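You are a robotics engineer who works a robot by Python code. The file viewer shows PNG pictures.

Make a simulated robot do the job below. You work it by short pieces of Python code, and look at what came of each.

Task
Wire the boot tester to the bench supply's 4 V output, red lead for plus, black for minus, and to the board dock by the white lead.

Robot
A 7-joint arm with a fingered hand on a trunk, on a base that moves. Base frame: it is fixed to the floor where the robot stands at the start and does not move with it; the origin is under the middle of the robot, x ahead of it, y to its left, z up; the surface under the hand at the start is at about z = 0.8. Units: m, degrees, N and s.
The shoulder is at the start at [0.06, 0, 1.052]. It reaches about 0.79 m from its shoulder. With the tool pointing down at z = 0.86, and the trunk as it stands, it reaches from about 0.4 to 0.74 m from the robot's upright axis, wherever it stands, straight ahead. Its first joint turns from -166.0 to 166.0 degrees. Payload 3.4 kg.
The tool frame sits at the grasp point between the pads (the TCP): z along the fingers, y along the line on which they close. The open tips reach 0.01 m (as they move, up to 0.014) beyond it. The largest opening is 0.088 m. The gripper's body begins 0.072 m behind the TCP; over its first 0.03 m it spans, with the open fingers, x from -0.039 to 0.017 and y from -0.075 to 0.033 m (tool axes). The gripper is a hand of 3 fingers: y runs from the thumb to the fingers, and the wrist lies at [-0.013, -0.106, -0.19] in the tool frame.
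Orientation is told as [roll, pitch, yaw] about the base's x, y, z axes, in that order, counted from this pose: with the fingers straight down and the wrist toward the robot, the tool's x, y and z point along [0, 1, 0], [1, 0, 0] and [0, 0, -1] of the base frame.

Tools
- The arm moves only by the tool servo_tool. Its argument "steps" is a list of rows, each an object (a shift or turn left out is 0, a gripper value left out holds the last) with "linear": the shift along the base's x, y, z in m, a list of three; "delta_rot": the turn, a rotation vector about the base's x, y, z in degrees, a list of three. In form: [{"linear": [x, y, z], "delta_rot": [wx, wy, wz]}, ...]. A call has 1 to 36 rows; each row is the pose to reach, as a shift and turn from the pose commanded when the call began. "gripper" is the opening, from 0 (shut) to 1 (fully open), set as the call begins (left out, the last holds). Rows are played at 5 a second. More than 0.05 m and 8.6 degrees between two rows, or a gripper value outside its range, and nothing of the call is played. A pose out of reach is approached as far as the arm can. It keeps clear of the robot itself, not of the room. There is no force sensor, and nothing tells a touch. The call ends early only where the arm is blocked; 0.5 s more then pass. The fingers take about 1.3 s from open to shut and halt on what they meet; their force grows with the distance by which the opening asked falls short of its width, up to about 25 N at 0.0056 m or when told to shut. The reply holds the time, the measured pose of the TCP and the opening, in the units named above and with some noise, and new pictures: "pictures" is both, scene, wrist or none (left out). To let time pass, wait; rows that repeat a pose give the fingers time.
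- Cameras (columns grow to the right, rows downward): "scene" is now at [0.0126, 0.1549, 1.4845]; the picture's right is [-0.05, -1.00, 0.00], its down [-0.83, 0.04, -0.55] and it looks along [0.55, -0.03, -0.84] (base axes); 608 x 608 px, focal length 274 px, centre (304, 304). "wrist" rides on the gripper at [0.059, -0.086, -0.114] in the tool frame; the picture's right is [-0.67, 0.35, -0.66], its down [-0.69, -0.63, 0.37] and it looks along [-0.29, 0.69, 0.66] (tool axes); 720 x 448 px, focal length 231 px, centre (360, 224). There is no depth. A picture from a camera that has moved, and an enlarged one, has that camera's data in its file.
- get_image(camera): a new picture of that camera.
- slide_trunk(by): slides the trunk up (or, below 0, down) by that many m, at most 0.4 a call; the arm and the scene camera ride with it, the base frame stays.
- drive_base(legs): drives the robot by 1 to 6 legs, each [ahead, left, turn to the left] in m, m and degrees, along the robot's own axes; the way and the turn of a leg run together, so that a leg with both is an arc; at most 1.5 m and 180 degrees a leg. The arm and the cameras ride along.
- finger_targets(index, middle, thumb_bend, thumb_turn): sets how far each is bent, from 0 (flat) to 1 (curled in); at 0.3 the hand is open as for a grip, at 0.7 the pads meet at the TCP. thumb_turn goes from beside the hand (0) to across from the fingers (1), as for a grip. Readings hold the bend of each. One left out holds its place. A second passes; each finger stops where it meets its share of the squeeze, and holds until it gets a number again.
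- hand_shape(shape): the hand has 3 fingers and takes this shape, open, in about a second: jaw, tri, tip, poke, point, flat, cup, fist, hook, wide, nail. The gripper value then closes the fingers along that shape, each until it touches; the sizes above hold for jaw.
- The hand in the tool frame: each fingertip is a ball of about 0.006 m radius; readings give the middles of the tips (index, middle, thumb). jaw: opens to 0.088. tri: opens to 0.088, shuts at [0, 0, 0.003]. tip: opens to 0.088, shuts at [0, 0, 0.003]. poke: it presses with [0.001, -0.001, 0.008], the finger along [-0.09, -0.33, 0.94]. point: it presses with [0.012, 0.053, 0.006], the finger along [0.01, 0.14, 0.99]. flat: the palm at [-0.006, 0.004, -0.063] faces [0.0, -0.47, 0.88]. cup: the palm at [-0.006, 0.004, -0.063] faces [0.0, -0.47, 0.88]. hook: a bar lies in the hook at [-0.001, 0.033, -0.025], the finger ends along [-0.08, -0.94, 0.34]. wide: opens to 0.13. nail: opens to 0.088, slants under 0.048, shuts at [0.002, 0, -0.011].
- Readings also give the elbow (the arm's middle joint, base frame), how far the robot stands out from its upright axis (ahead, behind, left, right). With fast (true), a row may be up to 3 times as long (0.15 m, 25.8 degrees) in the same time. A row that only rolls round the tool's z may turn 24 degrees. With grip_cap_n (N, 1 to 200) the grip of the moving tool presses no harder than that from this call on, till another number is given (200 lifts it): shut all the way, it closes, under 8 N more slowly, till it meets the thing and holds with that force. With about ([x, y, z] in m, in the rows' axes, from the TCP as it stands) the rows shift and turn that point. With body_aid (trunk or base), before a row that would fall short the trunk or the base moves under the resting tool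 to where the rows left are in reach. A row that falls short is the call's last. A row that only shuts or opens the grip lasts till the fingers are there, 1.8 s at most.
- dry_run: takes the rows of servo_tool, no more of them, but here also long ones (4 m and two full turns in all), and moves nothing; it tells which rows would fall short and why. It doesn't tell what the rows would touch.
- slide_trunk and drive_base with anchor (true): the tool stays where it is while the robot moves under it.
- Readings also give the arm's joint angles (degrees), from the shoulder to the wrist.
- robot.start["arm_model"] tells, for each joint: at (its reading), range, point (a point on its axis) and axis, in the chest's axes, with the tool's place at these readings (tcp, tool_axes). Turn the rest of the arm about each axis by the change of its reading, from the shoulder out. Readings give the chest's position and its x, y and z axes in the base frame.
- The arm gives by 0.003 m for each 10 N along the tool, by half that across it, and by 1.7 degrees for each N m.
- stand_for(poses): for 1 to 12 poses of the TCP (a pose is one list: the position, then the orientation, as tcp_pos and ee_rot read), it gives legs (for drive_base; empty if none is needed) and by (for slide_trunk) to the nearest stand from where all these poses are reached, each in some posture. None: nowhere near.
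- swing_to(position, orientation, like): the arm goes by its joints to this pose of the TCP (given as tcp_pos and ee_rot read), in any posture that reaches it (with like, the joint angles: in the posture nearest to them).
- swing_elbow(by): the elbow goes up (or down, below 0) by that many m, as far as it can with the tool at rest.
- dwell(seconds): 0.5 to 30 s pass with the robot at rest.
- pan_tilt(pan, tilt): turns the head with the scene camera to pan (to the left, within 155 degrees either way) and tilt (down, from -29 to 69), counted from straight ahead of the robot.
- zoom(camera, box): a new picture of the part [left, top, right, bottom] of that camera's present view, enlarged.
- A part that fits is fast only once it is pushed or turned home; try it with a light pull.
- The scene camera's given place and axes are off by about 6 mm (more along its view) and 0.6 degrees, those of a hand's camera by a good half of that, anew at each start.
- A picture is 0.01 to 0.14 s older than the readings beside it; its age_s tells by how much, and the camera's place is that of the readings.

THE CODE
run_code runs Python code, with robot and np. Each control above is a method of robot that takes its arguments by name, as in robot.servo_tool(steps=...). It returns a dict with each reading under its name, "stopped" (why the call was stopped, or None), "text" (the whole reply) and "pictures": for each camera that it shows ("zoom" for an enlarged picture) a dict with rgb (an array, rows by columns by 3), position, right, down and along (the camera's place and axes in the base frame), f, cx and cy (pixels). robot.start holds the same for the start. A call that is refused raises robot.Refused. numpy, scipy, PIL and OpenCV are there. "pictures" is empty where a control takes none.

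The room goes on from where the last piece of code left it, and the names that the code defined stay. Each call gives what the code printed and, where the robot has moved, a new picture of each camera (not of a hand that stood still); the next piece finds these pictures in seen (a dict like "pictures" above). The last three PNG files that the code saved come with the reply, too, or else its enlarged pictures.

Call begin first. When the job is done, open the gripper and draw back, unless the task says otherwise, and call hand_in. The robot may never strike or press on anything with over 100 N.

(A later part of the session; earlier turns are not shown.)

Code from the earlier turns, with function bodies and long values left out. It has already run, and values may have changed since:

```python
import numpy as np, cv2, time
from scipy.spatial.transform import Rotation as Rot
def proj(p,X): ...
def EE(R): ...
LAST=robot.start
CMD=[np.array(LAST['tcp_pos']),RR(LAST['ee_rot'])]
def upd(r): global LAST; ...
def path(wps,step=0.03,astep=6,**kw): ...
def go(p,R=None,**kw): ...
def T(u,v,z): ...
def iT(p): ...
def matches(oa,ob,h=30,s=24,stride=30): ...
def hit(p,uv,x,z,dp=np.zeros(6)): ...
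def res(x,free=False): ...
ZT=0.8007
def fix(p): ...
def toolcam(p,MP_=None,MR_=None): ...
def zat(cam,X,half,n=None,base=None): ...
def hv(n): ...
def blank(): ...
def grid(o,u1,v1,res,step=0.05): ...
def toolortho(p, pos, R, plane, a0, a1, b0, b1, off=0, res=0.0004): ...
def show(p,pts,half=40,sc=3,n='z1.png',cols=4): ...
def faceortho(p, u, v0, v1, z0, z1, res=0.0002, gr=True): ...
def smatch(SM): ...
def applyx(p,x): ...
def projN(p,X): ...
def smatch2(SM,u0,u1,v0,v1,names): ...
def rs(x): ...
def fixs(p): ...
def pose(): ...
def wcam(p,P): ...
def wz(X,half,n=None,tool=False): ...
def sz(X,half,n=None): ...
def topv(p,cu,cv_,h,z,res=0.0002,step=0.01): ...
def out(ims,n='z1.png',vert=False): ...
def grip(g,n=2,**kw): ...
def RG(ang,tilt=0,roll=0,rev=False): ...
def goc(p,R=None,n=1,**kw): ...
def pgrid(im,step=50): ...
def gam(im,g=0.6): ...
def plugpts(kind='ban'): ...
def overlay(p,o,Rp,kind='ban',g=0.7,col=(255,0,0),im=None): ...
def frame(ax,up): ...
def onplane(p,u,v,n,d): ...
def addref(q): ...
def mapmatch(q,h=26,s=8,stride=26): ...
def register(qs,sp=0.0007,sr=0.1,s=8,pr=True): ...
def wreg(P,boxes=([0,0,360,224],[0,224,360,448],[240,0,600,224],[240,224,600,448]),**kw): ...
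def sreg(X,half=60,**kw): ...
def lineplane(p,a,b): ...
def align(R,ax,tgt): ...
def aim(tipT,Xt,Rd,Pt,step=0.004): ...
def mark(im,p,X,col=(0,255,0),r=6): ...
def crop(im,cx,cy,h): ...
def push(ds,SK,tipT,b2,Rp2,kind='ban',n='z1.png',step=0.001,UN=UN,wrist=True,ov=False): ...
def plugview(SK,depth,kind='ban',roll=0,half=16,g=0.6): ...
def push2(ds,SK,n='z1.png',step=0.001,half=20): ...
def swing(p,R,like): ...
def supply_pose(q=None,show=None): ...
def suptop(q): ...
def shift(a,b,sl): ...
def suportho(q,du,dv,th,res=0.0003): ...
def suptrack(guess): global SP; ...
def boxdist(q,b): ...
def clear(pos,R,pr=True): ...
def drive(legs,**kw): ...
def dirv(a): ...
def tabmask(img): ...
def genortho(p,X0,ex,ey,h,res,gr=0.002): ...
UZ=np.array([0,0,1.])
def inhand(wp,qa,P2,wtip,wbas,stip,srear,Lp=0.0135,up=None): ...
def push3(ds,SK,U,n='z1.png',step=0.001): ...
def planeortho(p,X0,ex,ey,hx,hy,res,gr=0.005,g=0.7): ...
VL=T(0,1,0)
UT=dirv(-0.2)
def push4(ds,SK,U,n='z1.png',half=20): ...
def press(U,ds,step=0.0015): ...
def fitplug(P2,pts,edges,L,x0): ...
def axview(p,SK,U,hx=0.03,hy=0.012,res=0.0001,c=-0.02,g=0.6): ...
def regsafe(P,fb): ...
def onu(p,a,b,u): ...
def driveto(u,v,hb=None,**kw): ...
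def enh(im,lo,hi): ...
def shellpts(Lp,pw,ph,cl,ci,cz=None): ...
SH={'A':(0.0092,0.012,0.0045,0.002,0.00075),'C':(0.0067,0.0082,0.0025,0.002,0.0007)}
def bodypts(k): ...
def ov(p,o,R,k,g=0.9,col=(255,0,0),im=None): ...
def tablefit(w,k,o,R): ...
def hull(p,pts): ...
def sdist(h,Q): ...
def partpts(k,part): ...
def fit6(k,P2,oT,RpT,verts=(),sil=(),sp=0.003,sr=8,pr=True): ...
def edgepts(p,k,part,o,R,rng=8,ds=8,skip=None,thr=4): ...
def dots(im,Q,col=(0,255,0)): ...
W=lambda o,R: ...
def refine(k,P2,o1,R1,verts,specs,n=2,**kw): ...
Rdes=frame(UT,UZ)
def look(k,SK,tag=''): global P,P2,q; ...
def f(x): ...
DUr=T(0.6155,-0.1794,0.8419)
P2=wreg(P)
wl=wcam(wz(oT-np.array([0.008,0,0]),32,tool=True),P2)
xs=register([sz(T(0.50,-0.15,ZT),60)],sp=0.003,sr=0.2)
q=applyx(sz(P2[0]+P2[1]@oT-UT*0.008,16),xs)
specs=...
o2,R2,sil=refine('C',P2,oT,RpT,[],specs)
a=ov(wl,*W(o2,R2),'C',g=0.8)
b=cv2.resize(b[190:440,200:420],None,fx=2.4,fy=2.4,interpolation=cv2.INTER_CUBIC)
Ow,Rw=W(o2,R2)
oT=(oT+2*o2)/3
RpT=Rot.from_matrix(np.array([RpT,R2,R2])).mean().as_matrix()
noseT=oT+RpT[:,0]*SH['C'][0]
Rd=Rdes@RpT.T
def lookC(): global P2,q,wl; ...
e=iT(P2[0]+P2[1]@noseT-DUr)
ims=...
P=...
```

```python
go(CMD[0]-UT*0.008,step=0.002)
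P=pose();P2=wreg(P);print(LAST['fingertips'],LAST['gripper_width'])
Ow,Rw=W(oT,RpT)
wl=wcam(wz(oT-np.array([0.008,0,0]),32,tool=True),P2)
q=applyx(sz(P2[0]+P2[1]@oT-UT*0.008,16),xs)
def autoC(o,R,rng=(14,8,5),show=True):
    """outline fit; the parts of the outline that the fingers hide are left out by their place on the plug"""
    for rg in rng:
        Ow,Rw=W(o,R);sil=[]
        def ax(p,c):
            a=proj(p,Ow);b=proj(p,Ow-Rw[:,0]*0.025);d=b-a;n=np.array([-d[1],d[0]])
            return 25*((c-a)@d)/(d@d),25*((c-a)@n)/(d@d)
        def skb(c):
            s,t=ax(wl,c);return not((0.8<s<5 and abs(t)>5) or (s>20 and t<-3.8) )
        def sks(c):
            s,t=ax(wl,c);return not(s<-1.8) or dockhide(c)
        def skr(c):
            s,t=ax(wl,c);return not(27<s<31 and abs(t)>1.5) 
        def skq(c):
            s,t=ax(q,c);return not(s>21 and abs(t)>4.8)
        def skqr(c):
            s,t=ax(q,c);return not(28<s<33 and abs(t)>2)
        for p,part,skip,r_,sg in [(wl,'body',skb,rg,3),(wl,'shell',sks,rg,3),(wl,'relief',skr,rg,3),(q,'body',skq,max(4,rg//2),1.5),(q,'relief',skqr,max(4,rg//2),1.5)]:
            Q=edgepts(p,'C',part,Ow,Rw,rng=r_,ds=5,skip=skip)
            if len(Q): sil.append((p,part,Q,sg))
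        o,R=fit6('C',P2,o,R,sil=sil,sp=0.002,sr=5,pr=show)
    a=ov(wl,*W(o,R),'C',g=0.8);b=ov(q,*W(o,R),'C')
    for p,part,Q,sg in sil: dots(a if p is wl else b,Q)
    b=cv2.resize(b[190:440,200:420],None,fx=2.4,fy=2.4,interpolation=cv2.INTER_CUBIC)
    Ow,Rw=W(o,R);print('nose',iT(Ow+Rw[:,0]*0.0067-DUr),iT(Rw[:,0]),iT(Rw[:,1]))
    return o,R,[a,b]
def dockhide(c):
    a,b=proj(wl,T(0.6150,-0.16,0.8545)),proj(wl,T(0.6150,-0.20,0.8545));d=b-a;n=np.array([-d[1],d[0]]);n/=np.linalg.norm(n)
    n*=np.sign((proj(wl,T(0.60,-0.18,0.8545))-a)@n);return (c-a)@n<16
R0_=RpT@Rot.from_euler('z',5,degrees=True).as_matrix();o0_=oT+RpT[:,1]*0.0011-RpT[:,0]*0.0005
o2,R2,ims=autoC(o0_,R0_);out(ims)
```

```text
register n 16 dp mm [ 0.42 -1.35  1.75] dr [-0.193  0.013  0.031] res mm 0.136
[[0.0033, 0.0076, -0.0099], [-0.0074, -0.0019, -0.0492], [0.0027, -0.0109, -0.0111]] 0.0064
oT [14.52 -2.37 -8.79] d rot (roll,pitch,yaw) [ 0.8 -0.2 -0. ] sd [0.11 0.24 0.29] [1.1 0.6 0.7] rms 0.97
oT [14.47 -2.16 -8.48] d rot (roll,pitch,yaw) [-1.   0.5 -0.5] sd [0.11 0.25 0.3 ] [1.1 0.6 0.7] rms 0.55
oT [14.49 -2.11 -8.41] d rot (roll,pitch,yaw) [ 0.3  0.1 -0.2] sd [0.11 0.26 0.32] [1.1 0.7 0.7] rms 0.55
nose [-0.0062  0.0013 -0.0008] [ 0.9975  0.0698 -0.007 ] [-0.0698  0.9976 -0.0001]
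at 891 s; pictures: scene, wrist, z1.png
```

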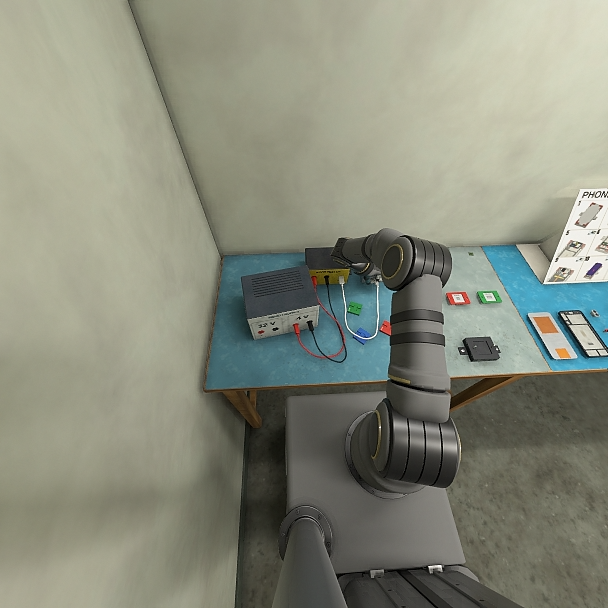

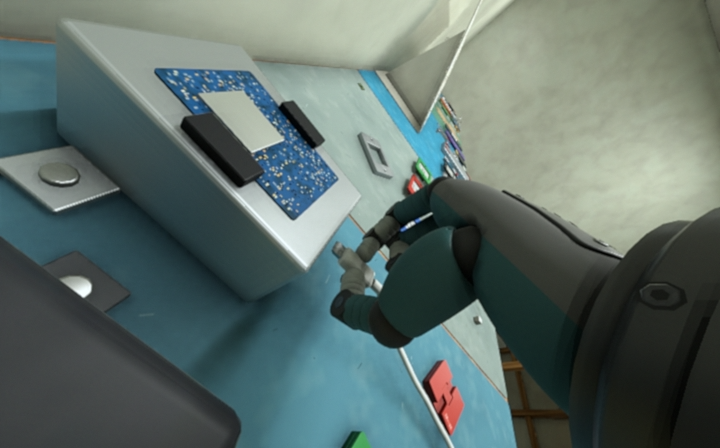

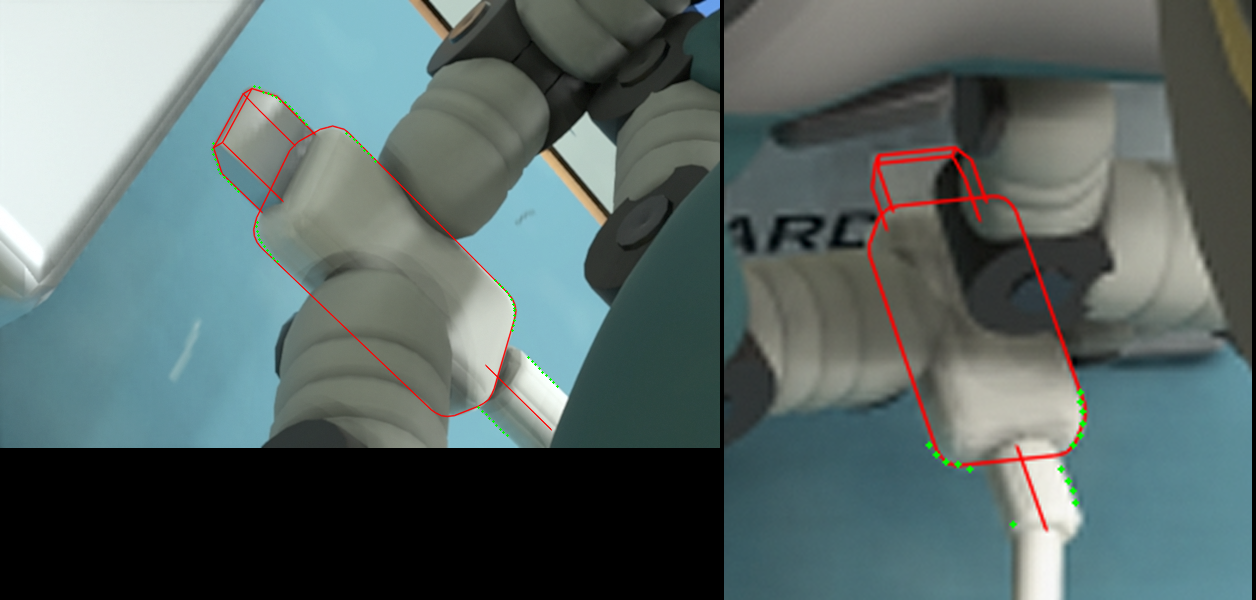

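```python
oT,RpT=o2,R2
noseT=oT+RpT[:,0]*SH['C'][0];Rd=Rdes@RpT.T
aim(noseT,DUr-UT*0.004,Rd,P2,step=0.002)
P=pose();P2=wreg(P);print(LAST['fingertips'],LAST['gripper_width'])
wl=wcam(wz(oT-np.array([0.008,0,0]),32,tool=True),P2)
xs=register([sz(T(0.50,-0.15,ZT),60)],sp=0.003,sr=0.2)
q=applyx(sz(P2[0]+P2[1]@oT-UT*0.008,16),xs)
o2,R2,ims=autoC(oT,RpT,rng=(10,5));out(ims+[planeortho(q,DUr+UZ*0.002-UT*0.020,-VL,UT,0.012,0.024,0.0001,gr=0.005,g=0.9)])
```

```text
register n 76 dp mm [-0.77 -2.09 -0.38] dr [-0.015  0.064 -0.097] res mm 0.068
[[0.0033, 0.0077, -0.011], [-0.0074, -0.0019, -0.0492], [0.0033, -0.0117, -0.0109]] 0.0069
register n 44 dp mm [ 0.23  0.16 -0.11] dr [ 0.006 -0.03   0.002] res mm 0.046
oT [14.32 -1.56 -8.52] d rot (roll,pitch,yaw) [-0.6 -2.  -1.3] sd [0.28 0.58 0.72] [1.3 1.1 1.2] rms 0.7
oT [13.9  -1.09 -7.9 ] d rot (roll,pitch,yaw) [-1.2  0.1 -0.2] sd [0.25 0.58 0.71] [1.4 1.1 1.2] rms 0.34
nose [-0.0051 -0.0008 -0.0002] [ 0.9989 -0.0325  0.033 ] [ 0.0335  0.999  -0.0298]
at 893 s; pictures: scene, wrist, z1.png
```

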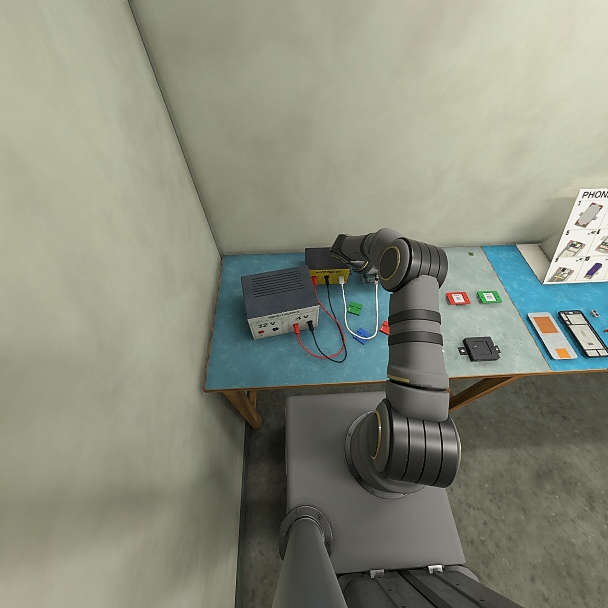

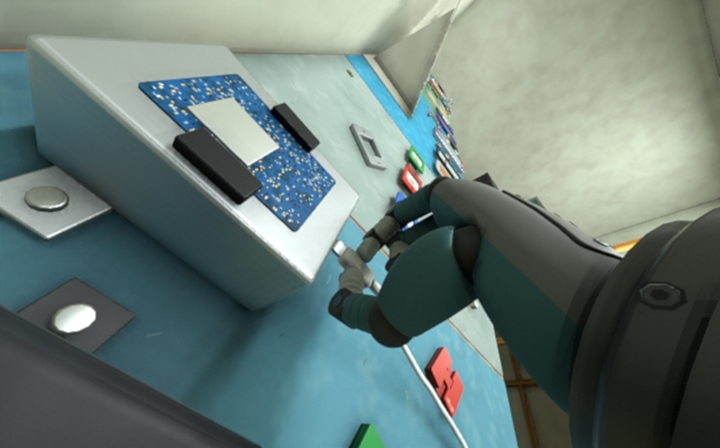

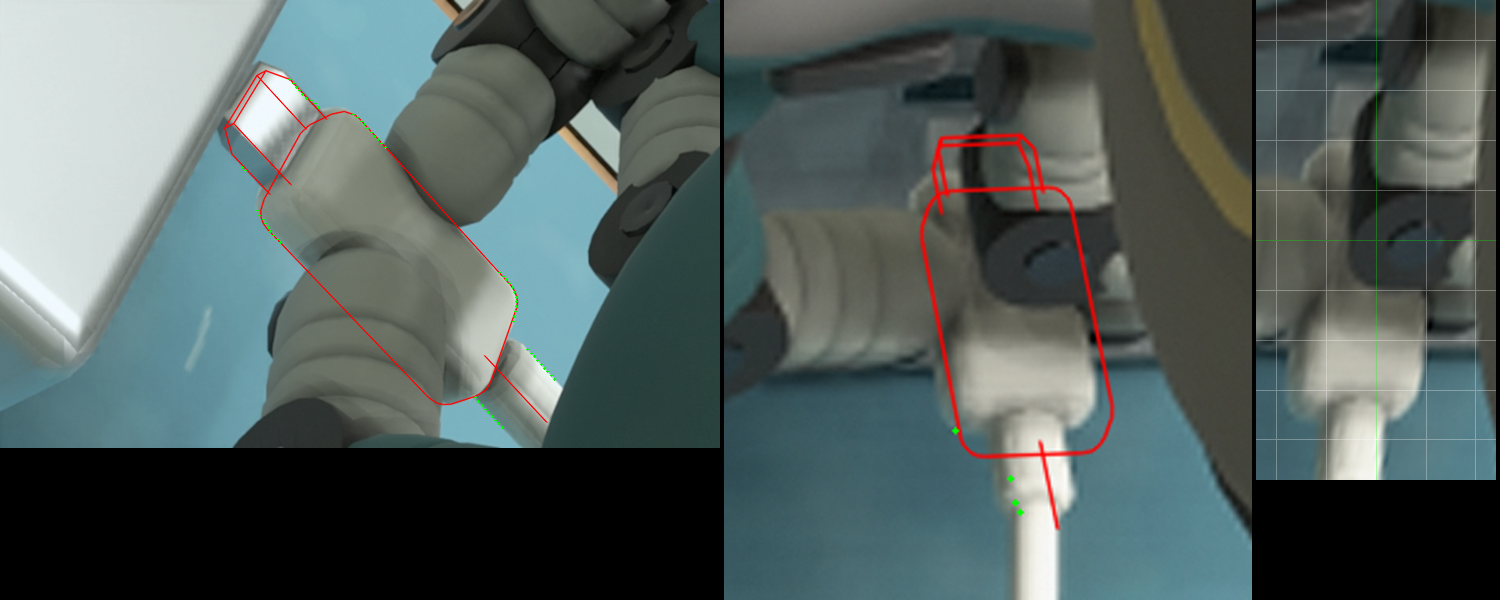

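```python
D=lambda L:[((x-724)/2.4+200,y/2.4+190) for x,y in L]
ex=[(q,'body',D([(937,375),(945,415),(968,430),(1075,425),(1094,400),(1092,350),(910,195),(925,174)]),1.5),(q,'shell',D([(925,135),(935,119),(965,119)]),1.5),(q,'relief',D([(992,440),(1000,490),(1065,440),(1074,495)]),1.5)]
vw={'nTR':(260,62),'nBL':(219,121),'cTR':(287,72),'cBL':(224,146),'bTR':(324,113)}
Ow,Rw=W(o2,R2)
ex+=[(wl,'body',[(259,208),(268,229),(280,243),(340,108),(358,118),(380,143),(500,273),(516,297),(512,330),(487,390),(455,404)],3),(wl,'relief',[(535,358),(555,380),(480,400),(503,428)],3)]
o2,R2=fit6('C',P2,oT,RpT,verts=[(wl,vw,2)],sil=ex,sp=0.003,sr=8)
a=ov(wl,*W(o2,R2),'C',g=0.8);b=ov(q,*W(o2,R2),'C');mark(b,q,DUr)
b=cv2.resize(b[190:440,200:420],None,fx=2.4,fy=2.4,interpolation=cv2.INTER_CUBIC)
out([a,b]);Ow,Rw=W(o2,R2);print(iT(Ow+Rw[:,0]*0.0067-DUr),iT(Rw[:,0]),iT(Rw[:,1]))
```

```text
oT [15.1  -2.04 -9.32] d rot (roll,pitch,yaw) [-0.8 -0.9 -2.5] sd [0.08 0.13 0.16] [1.7 0.5 0.4] rms 0.55
[-0.0039  0.0002  0.001 ] [ 0.9986 -0.0507  0.0164] [ 0.0509  0.9986 -0.011 ]
at 893 s; pictures: z1.png
```

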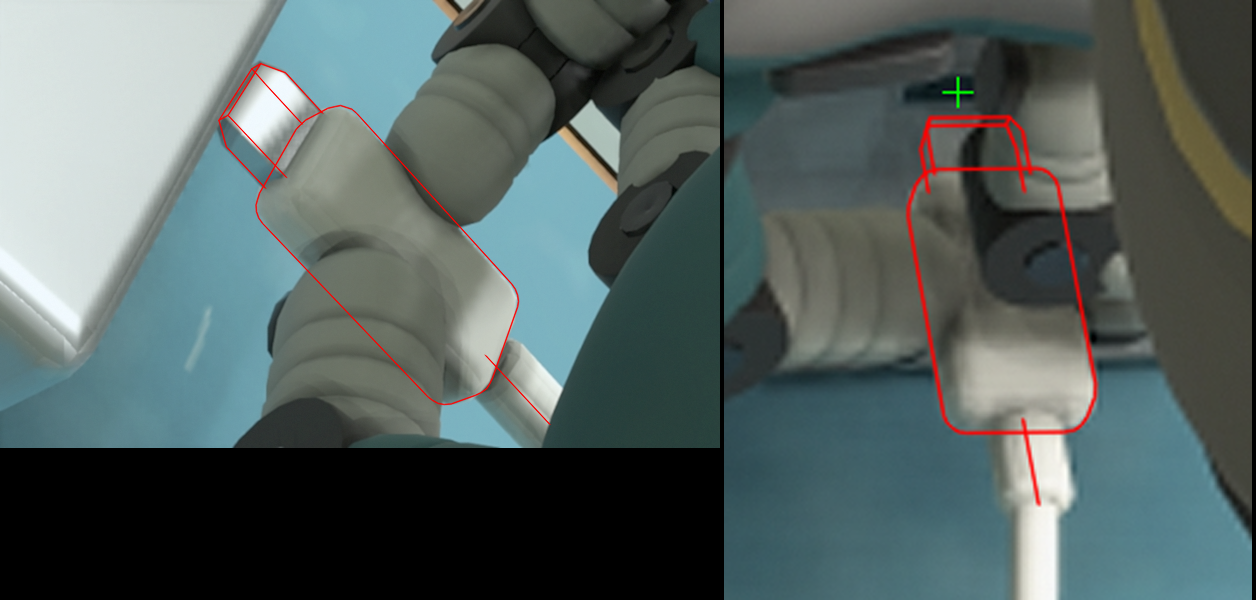

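```python
oT,RpT=o2,R2;noseT=oT+RpT[:,0]*SH['C'][0]
Rd=Rot.from_matrix(np.array([Rdes@RpT.T,P2[1]])).mean().as_matrix()
aim(noseT,DUr-UT*0.002+UZ*0.0002,Rd,P2,step=0.002)
P=pose();ims=[lookC()]
for d in [0.003,0.0015]:
    P=press(UT,[d],step=0.001);ims.append(lookC())
out(ims)
```

```text
nose [-0.0018 -0.0003  0.0002] [0.0033, 0.0077, -0.011] [0.0032, -0.011, -0.0116]
adv 0.003 err along 0.0001 [0.0001 0.0001 0.0002] 0.0069 [0.74, 1.0, 0.5, 1.0]
   nose [ 0.0008 -0.0008 -0.0002] [0.0033, 0.0077, -0.011] [0.0032, -0.011, -0.0116]
adv 0.0015 err along 0.0001 [ 0.0001 -0.0009  0.0018] 0.0068 [0.74, 1.0, 0.5, 1.0]
   nose [ 0.002  -0.0009  0.0001] [0.0033, 0.0077, -0.011] [0.0017, -0.0113, -0.0106]
at 897 s; pictures: scene, wrist, z1.png
```

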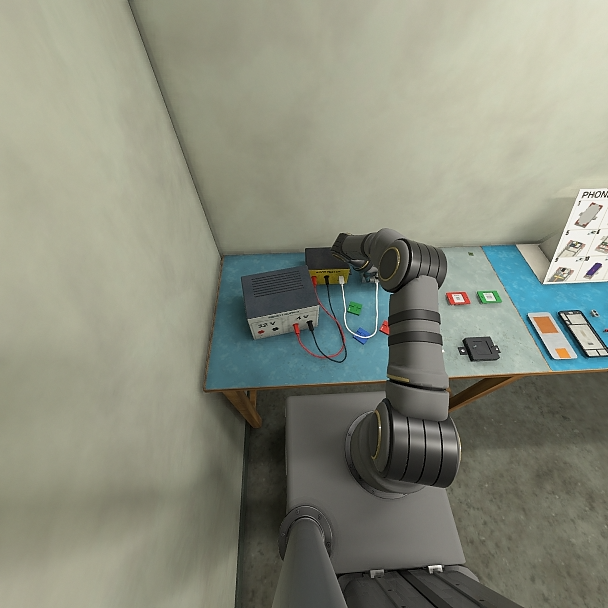

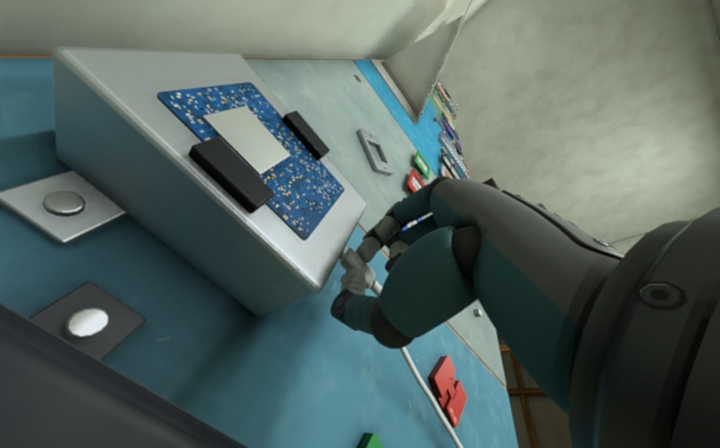

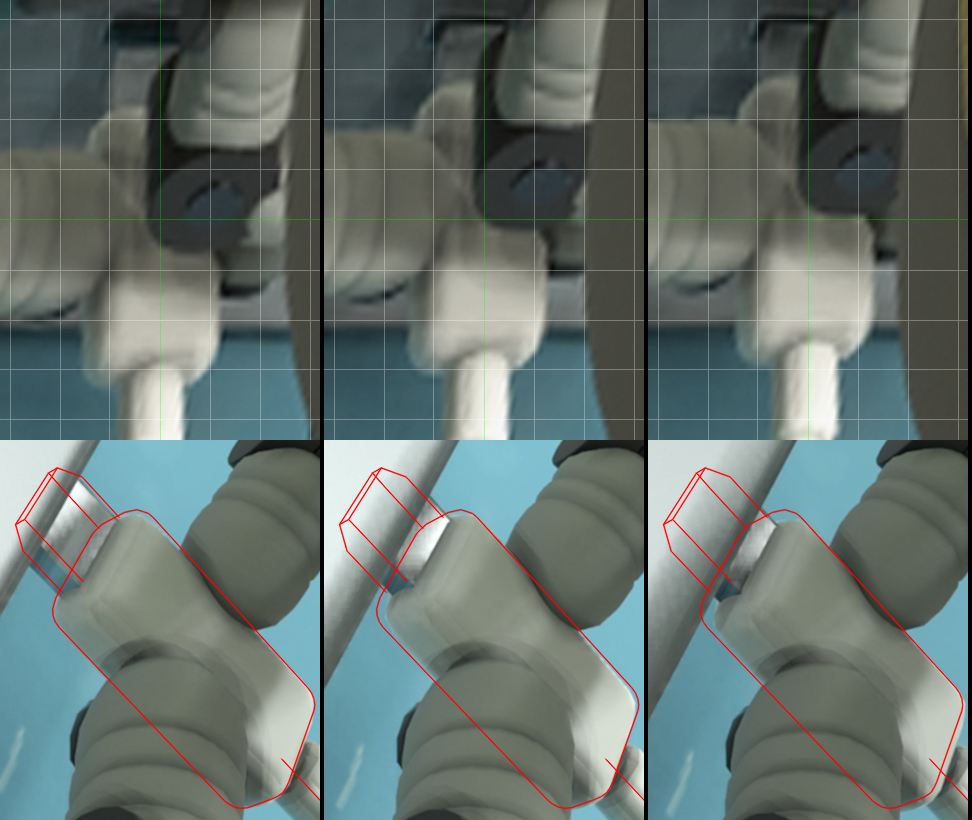

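```python
ims=[]
for d in [0.0015,0.0015,0.0015]:
    P=press(UT,[d],step=0.00075);ims.append(lookC())
    if (P[0]-CMD[0])@UT<-0.0035: break
out(ims)
```

```text
adv 0.0015 err along -0.0014 [-0.0014 -0.0009  0.0018] 0.0068 [0.74, 1.0, 0.5, 1.0]
   nose [ 0.002  -0.0009  0.    ] [0.0033, 0.0077, -0.011] [0.0017, -0.0113, -0.0106]
adv 0.0015 err along -0.0008 [-0.0008 -0.0012 -0.0004] 0.0067 [0.74, 1.0, 0.5, 1.0]
   nose [ 0.0032 -0.0014 -0.0003] [0.0033, 0.0077, -0.011] [0.0017, -0.0113, -0.0106]
adv 0.0015 err along -0.0011 [-0.0011 -0.0018  0.0005] 0.0067 [0.74, 1.0, 0.5, 1.0]
   nose [ 0.0047 -0.0014  0.0003] [0.0033, 0.0077, -0.011] [0.0009, -0.0111, -0.0103]
at 901 s; pictures: scene, wrist, z1.png
```

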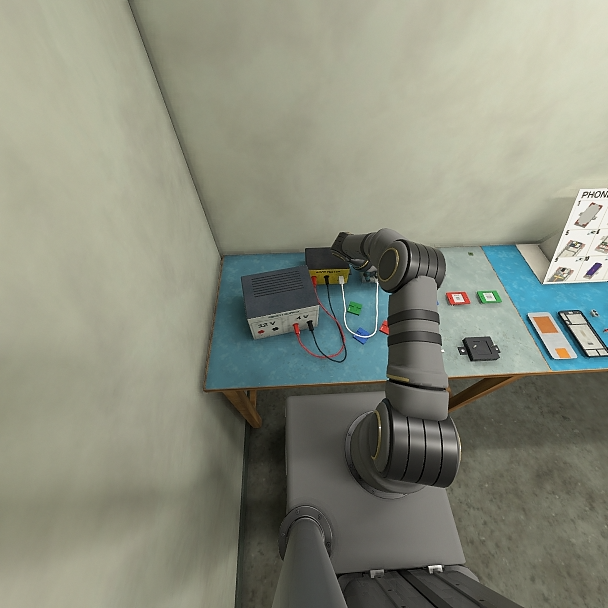

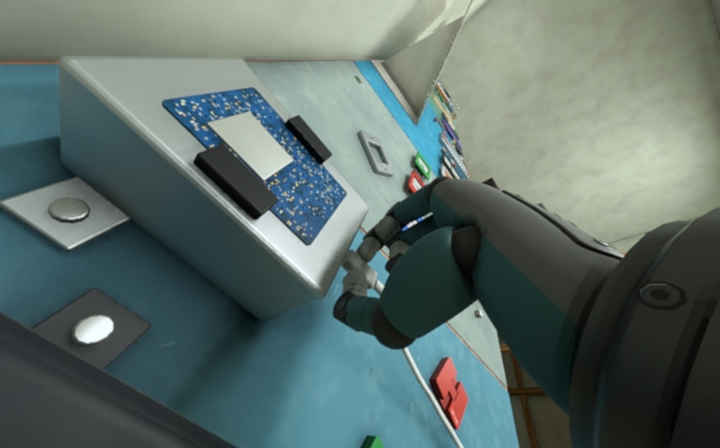

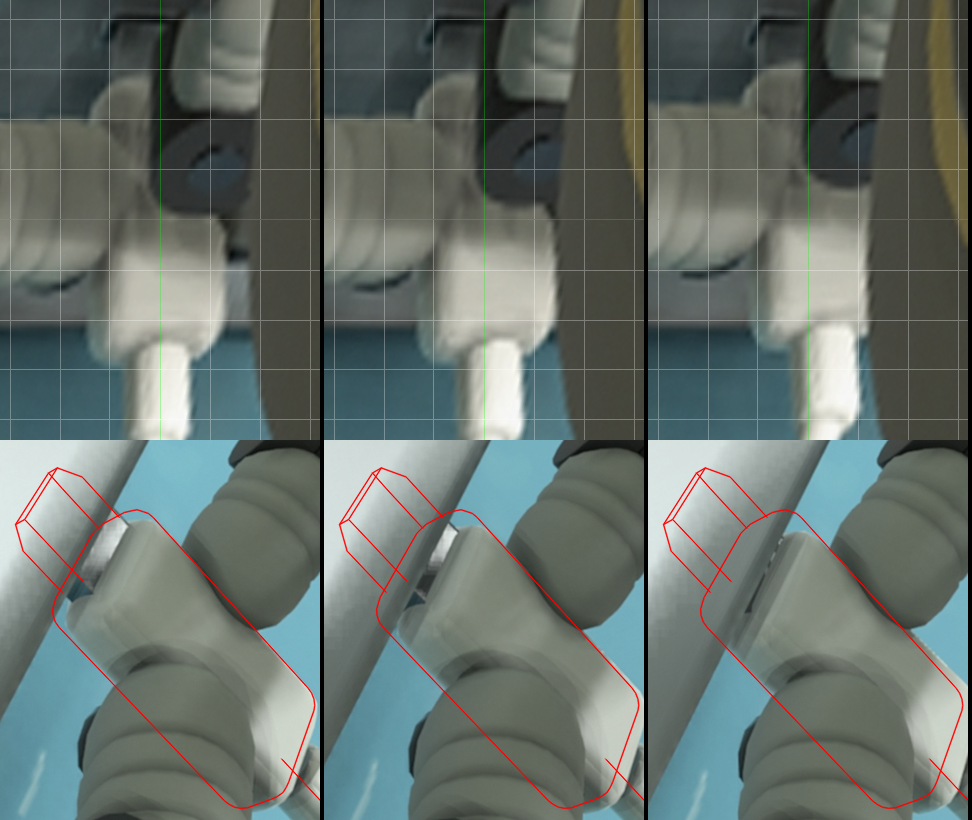

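```python
grip(0,2,grip_cap_n=25)
go(CMD[0]+VL*0.0015,step=0.00075);P=pose();print(iT(P[0]-CMD[0]));ims=[lookC()]
for d in [0.0015,0.0015]:
    P=press(UT,[d],step=0.00075);ims.append(lookC())
    if (P[0]-CMD[0])@UT<-0.004: break
out(ims)
```

```text
[-0.002  -0.0005  0.0004]
   nose [ 0.0044 -0.0001 -0.0001] [0.0033, 0.0077, -0.011] [0.0021, -0.0113, -0.0121]
adv 0.0015 err along -0.003 [-0.0031 -0.0017 -0.0001] 0.0073 [0.74, 1.0, 0.5, 1.0]
   nose [ 0.0052 -0.0002 -0.0004] [0.0033, 0.0077, -0.011] [0.0021, -0.0113, -0.0121]
adv 0.0015 err along -0.003 [-0.003  -0.0024  0.0001] 0.0074 [0.75, 1.0, 0.5, 1.0]
   nose [ 0.0063 -0.0012 -0.0002] [0.0033, 0.0077, -0.011] [0.0005, -0.0102, -0.0126]
at 905 s; pictures: scene, wrist, z1.png
```

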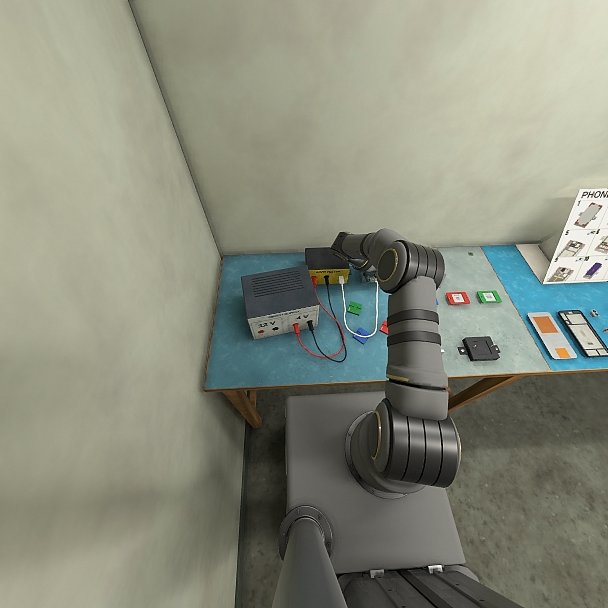

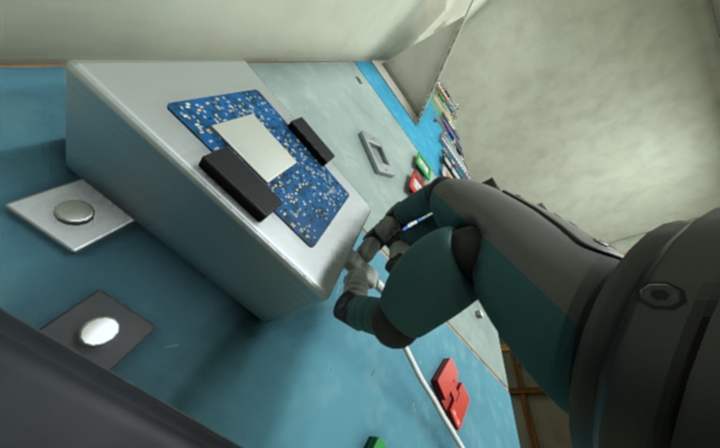

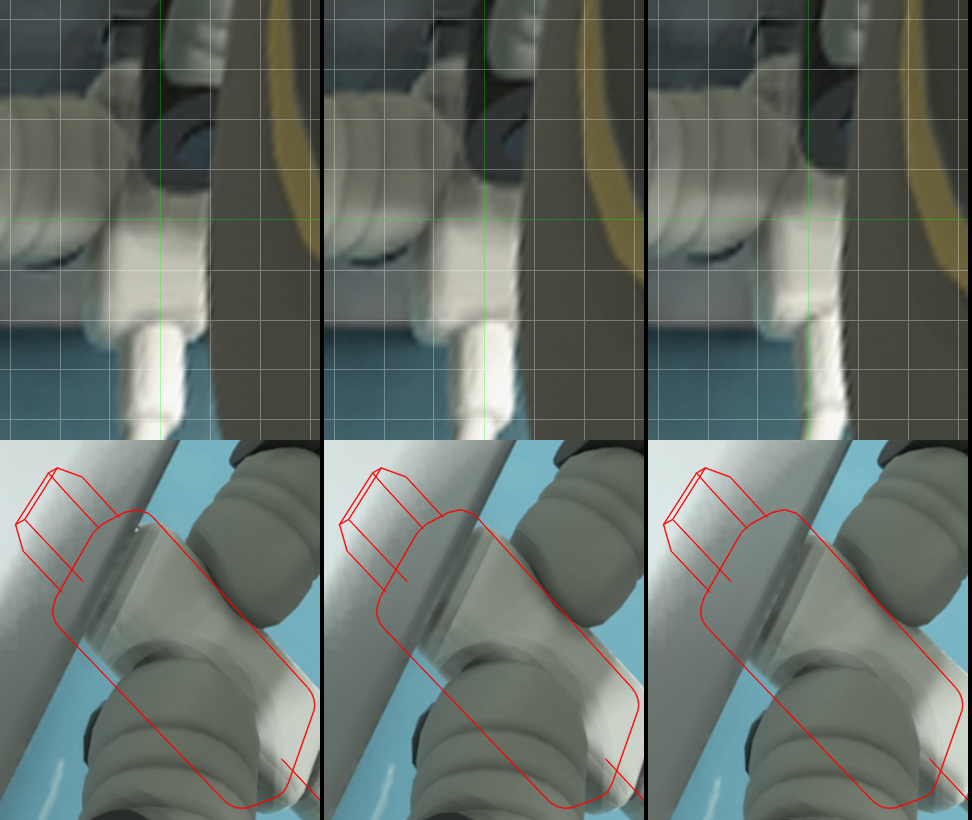

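```python
ims=[]
for dv,du in [(0.0013,0),(0.0012,0.0005),(0.0005,0.001)]:
    go(CMD[0]+VL*dv+UT*du,step=0.0006);P=pose();print(iT(P[0]-CMD[0]),LAST['gripper_width']);ims.append(lookC())
out(ims)
```

```text
[-0.0036 -0.003   0.0001] 0.0075
   nose [ 0.006  -0.0002 -0.0002] [0.0033, 0.0077, -0.011] [0.0022, -0.0115, -0.012]
[-0.0022 -0.0021  0.001 ] 0.0079
   nose [ 0.0071  0.002  -0.    ] [0.0033, 0.0077, -0.011] [0.0049, -0.0101, -0.0119]
[-0.0029 -0.003  -0.    ] 0.0075
   nose [ 0.0079  0.0018 -0.0001] [0.0033, 0.0077, -0.011] [0.0033, -0.0111, -0.0122]
at 908 s; pictures: scene, wrist, z1.png
```

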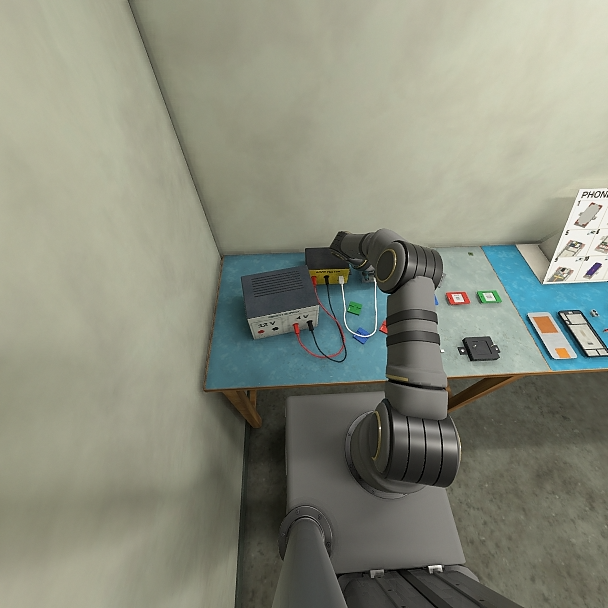

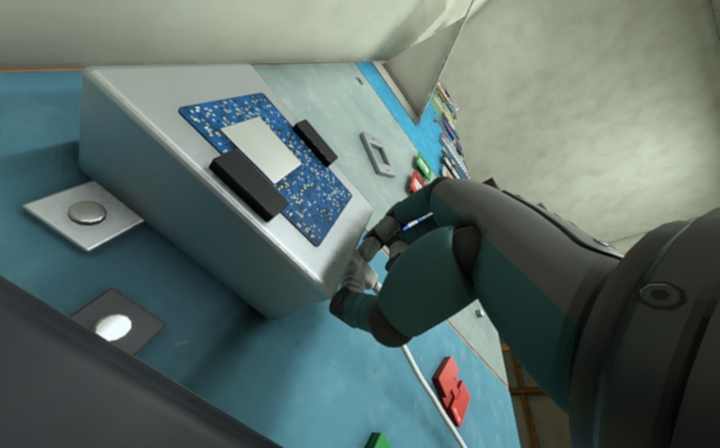

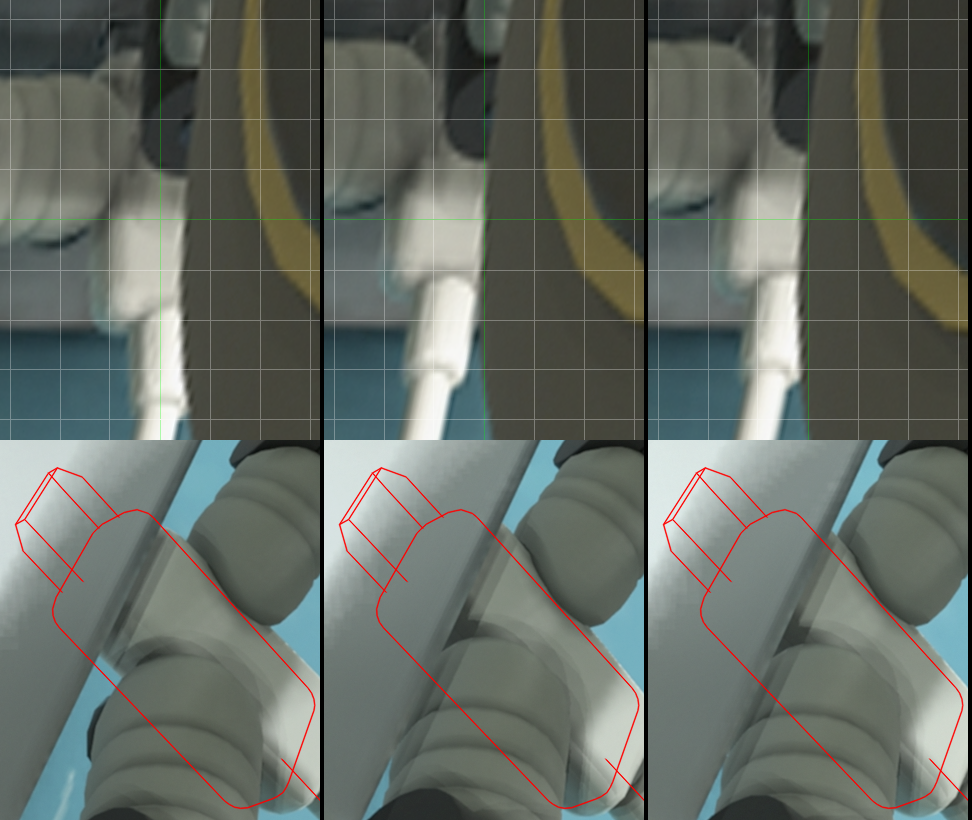

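```python
ims=[]
for dv,du in [(-0.0015,0),(-0.001,0.0),(0,0.001)]:
    go(CMD[0]+VL*dv+UT*du,step=0.0006);P=pose();print(iT(P[0]-CMD[0]),LAST['gripper_width']);ims.append(lookC())
out(ims)
```

```text
[-0.0029 -0.0017  0.0004] 0.0072
   nose [0.008  0.0015 0.0003] [0.0033, 0.0077, -0.011] [0.0033, -0.0111, -0.0122]
[-0.0027 -0.001   0.0003] 0.0072
   nose [0.0082 0.0012 0.0002] [0.0033, 0.0077, -0.011] [0.0033, -0.0111, -0.0122]
[-0.0032 -0.0006 -0.    ] 0.0072
   nose [ 0.0086  0.0011 -0.    ] [0.0033, 0.0077, -0.011] [0.0033, -0.0111, -0.0122]
at 912 s; pictures: scene, wrist, z1.png
```

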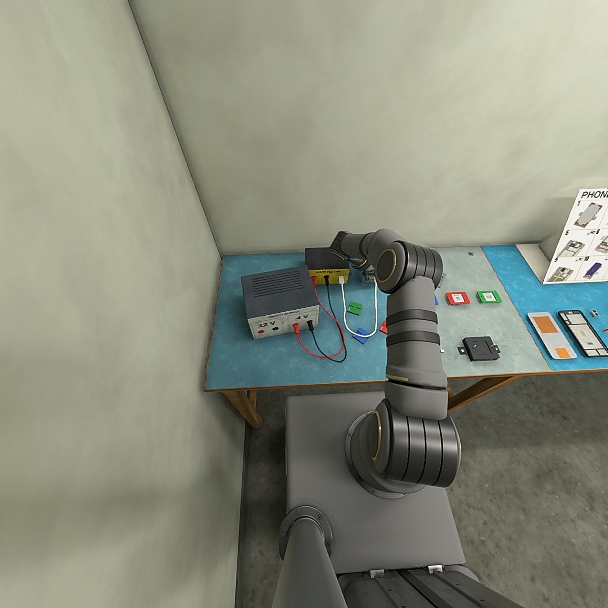

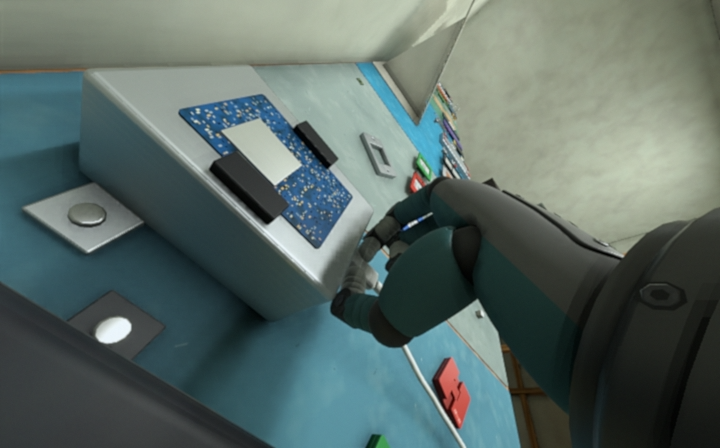

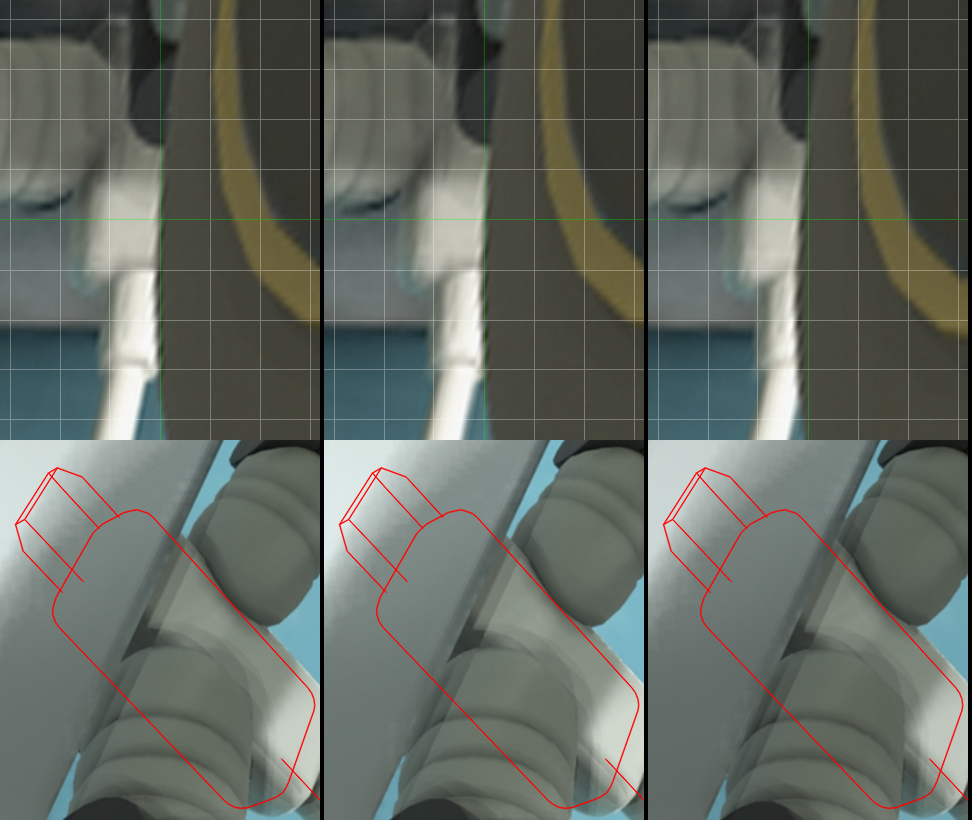

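```python
go(CMD[0]-UT*0.003-VL*0.0007,step=0.001);P=pose();print(iT(P[0]-CMD[0]))
grip(0.3,6);print(LAST['fingertips'])
path([(CMD[0]-UT*0.004,None),(CMD[0]-UT*0.008+UZ*0.035,None)],step=0.005)
go(T(0.578,-0.195,0.895),RG(0,22,0,True),step=0.015,astep=4)
P=pose();P2=wreg(P);w=wcam(wz(DUr-UT*0.015,36),P2)
xs=register([sz(T(0.50,-0.15,ZT),60)],sp=0.003,sr=0.2);q=applyx(sz(DUr-UT*0.015,16),xs)
out([gam(w['rgb'],0.9),np.vstack([axview(w,DUr,UT,g=0.9)[0],axview(q,DUr,UT,g=0.9)[0]])])
```

```text
[-0.0007 -0.0014 -0.0001]
[[0.0012, 0.0188, -0.01], [-0.0064, -0.0039, -0.0398], [0.0027, -0.0198, -0.0109]]
register n 153 dp mm [-0.89 -1.37  0.02] dr [ 0.03   0.088 -0.007] res mm 0.059
register n 119 dp mm [-0.36 -0.28 -0.28] dr [ 0.053 -0.054  0.034] res mm 0.065
at 920 s; pictures: scene, wrist, z1.png
```

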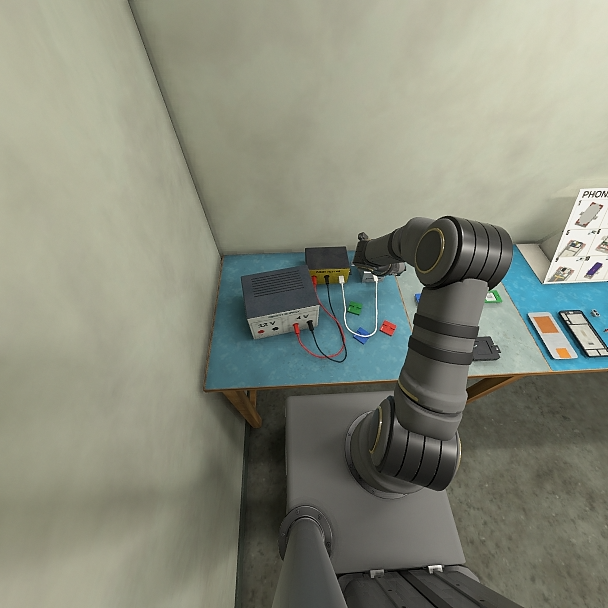

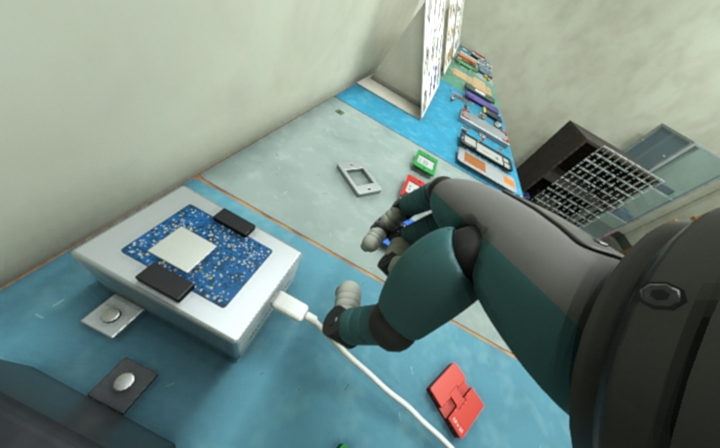

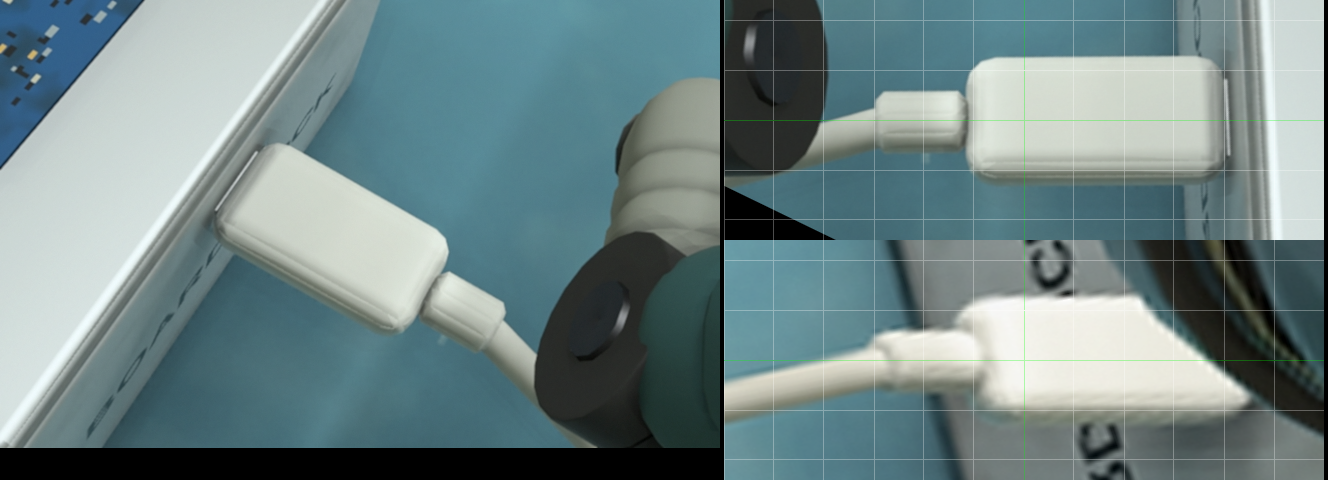

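```python
go(CMD[0]+UZ*0.02-UT*0.01,step=0.01)
upd(robot.hand_shape(shape='jaw'));grip(0.2,6)
Rc_=RG(-0.2,18,0,True);Xg=DUr-UT*0.0155;gC=np.array([-0.002,-0.0012,0.003])
print(clear(Xg-Rc_@gC,Rc_,False))
P=pose();P2=wreg(P)
aim(gC,Xg-Rc_[:,2]*0.02,Rc_,P2,step=0.01)
P=pose();P2=wreg(P)
aim(gC,Xg,Rc_,P2,step=0.005)
P=pose();P2=wreg(P);print('grasp pt err',iT(P2[0]+P2[1]@gC-Xg))
w=wcam(wz(DUr-UT*0.015,45),P2)
out([gam(w['rgb'],0.9),axview(w,DUr,UT,g=0.9)[0]])
```

```text
{'tester': (0.046, 'thk'), 'dock': (0.002, 'idx'), 'reach': 0.443}
register n 171 dp mm [-0.93 -1.96 -0.27] dr [ 0.011  0.14  -0.026] res mm 0.069
register n 152 dp mm [-0.13 -1.17 -0.23] dr [-0.017  0.054 -0.095] res mm 0.054
register n 128 dp mm [-1.3  -1.63  0.94] dr [-0.025  0.044  0.027] res mm 0.064
grasp pt err [-0.0002  0.0002  0.0011]
at 930 s; pictures: scene, wrist, z1.png
```

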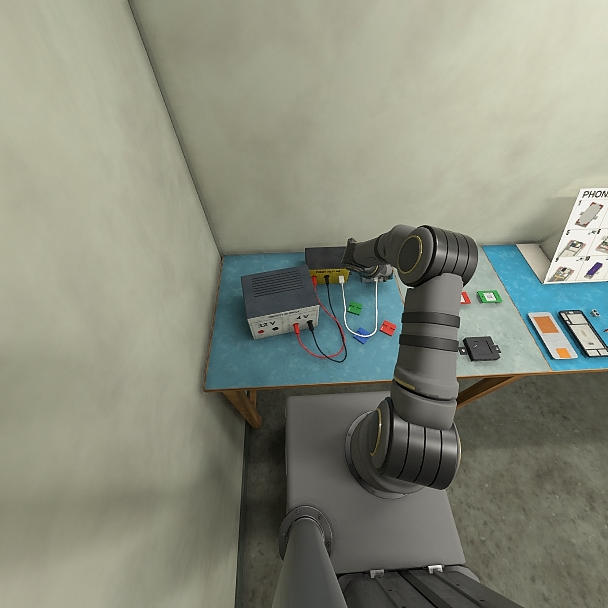

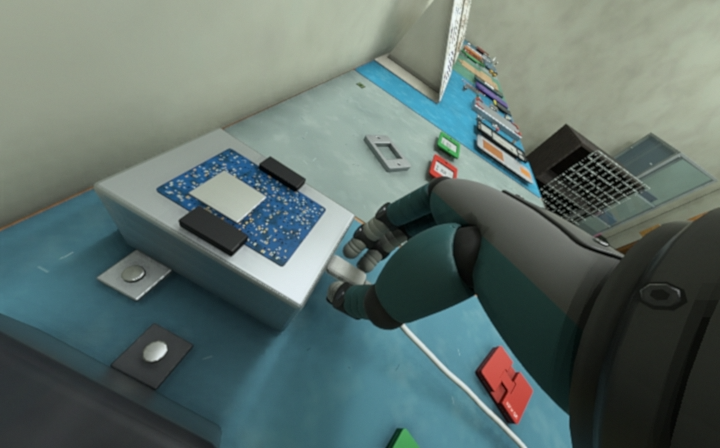

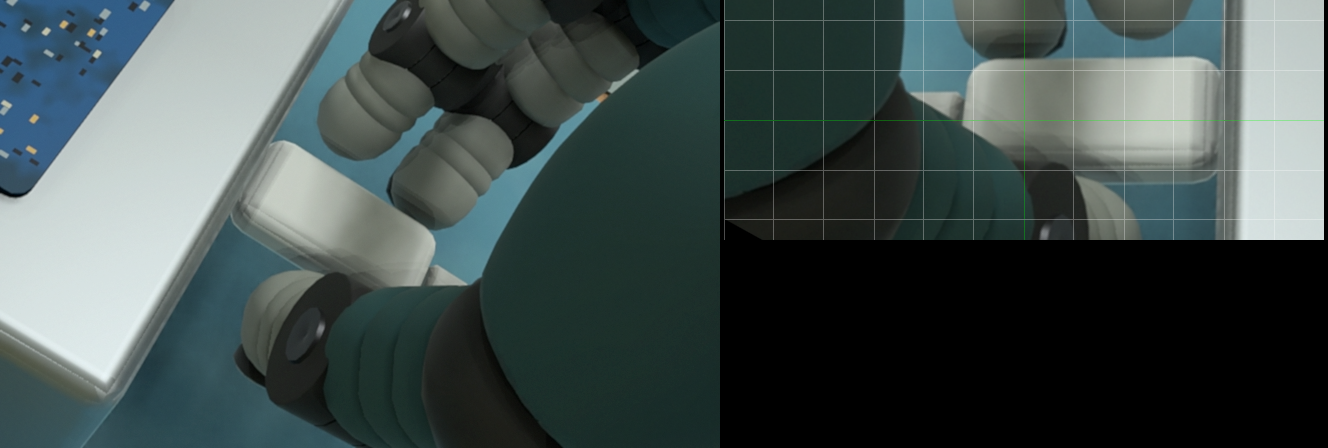

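```python
Rc_=RG(-0.2,9,0,True);Xg=DUr-UT*0.0162
aim(gC,Xg,Rc_,P2,step=0.002)
P=pose();P2=wreg(P);print('grasp pt err',iT(P2[0]+P2[1]@gC-Xg))
grip(0,6,grip_cap_n=18);P=pose();print(iT(P[0]-CMD[0]),LAST['gripper_width'],LAST['fingertips'])
ims=[]
def lk():
    global P2
    P2=wreg(P,pr=False);w=wcam(wz(DUr-UT*0.015,45),P2);q=applyx(sz(DUr-UT*0.015,16),xs)
    return np.hstack([axview(w,DUr,UT,g=0.9)[0],axview(q,DUr,UT,g=0.9)[0]])
xs=register([sz(T(0.50,-0.15,ZT),60)],sp=0.003,sr=0.2)
ims.append(lk())
for d in [0.0025,0.002]:
    P=press(UT,[d],step=0.001);ims.append(lk())
P=press(UT,[-0.0045],step=0.0015);P=press(UT,[-0.0015],step=0.001);ims.append(lk())
out(ims,vert=True)
```

```text
register n 146 dp mm [ 0.07 -1.02  1.  ] dr [-0.011  0.108 -0.037] res mm 0.065
grasp pt err [-0.0001 -0.0002 -0.0003]
[-0.0012 -0.0024 -0.0002] 0.0075 [[0.0078, 0.0094, 0.0042], [-0.0095, 0.0093, 0.003], [0.0009, -0.0116, 0.0023]]
register n 79 dp mm [ 0.01  1.4  -1.17] dr [ 0.047  0.068 -0.039] res mm 0.057
adv 0.0025 err along -0.0019 [-0.0019 -0.0022 -0.0013] 0.0078 [0.68, 0.67, 0.64, 1.0]
adv 0.002 err along -0.005 [-0.005  -0.0034 -0.    ] 0.0077 [0.69, 0.68, 0.64, 1.0]
adv -0.0045 err along 0.0013 [ 0.0013 -0.0007  0.0002] 0.0076 [0.68, 0.68, 0.64, 1.0]
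adv -0.0015 err along 0.0008 [ 0.0008 -0.0017  0.0003] 0.0077 [0.67, 0.68, 0.64, 1.0]
at 940 s; pictures: scene, wrist, z1.png
```

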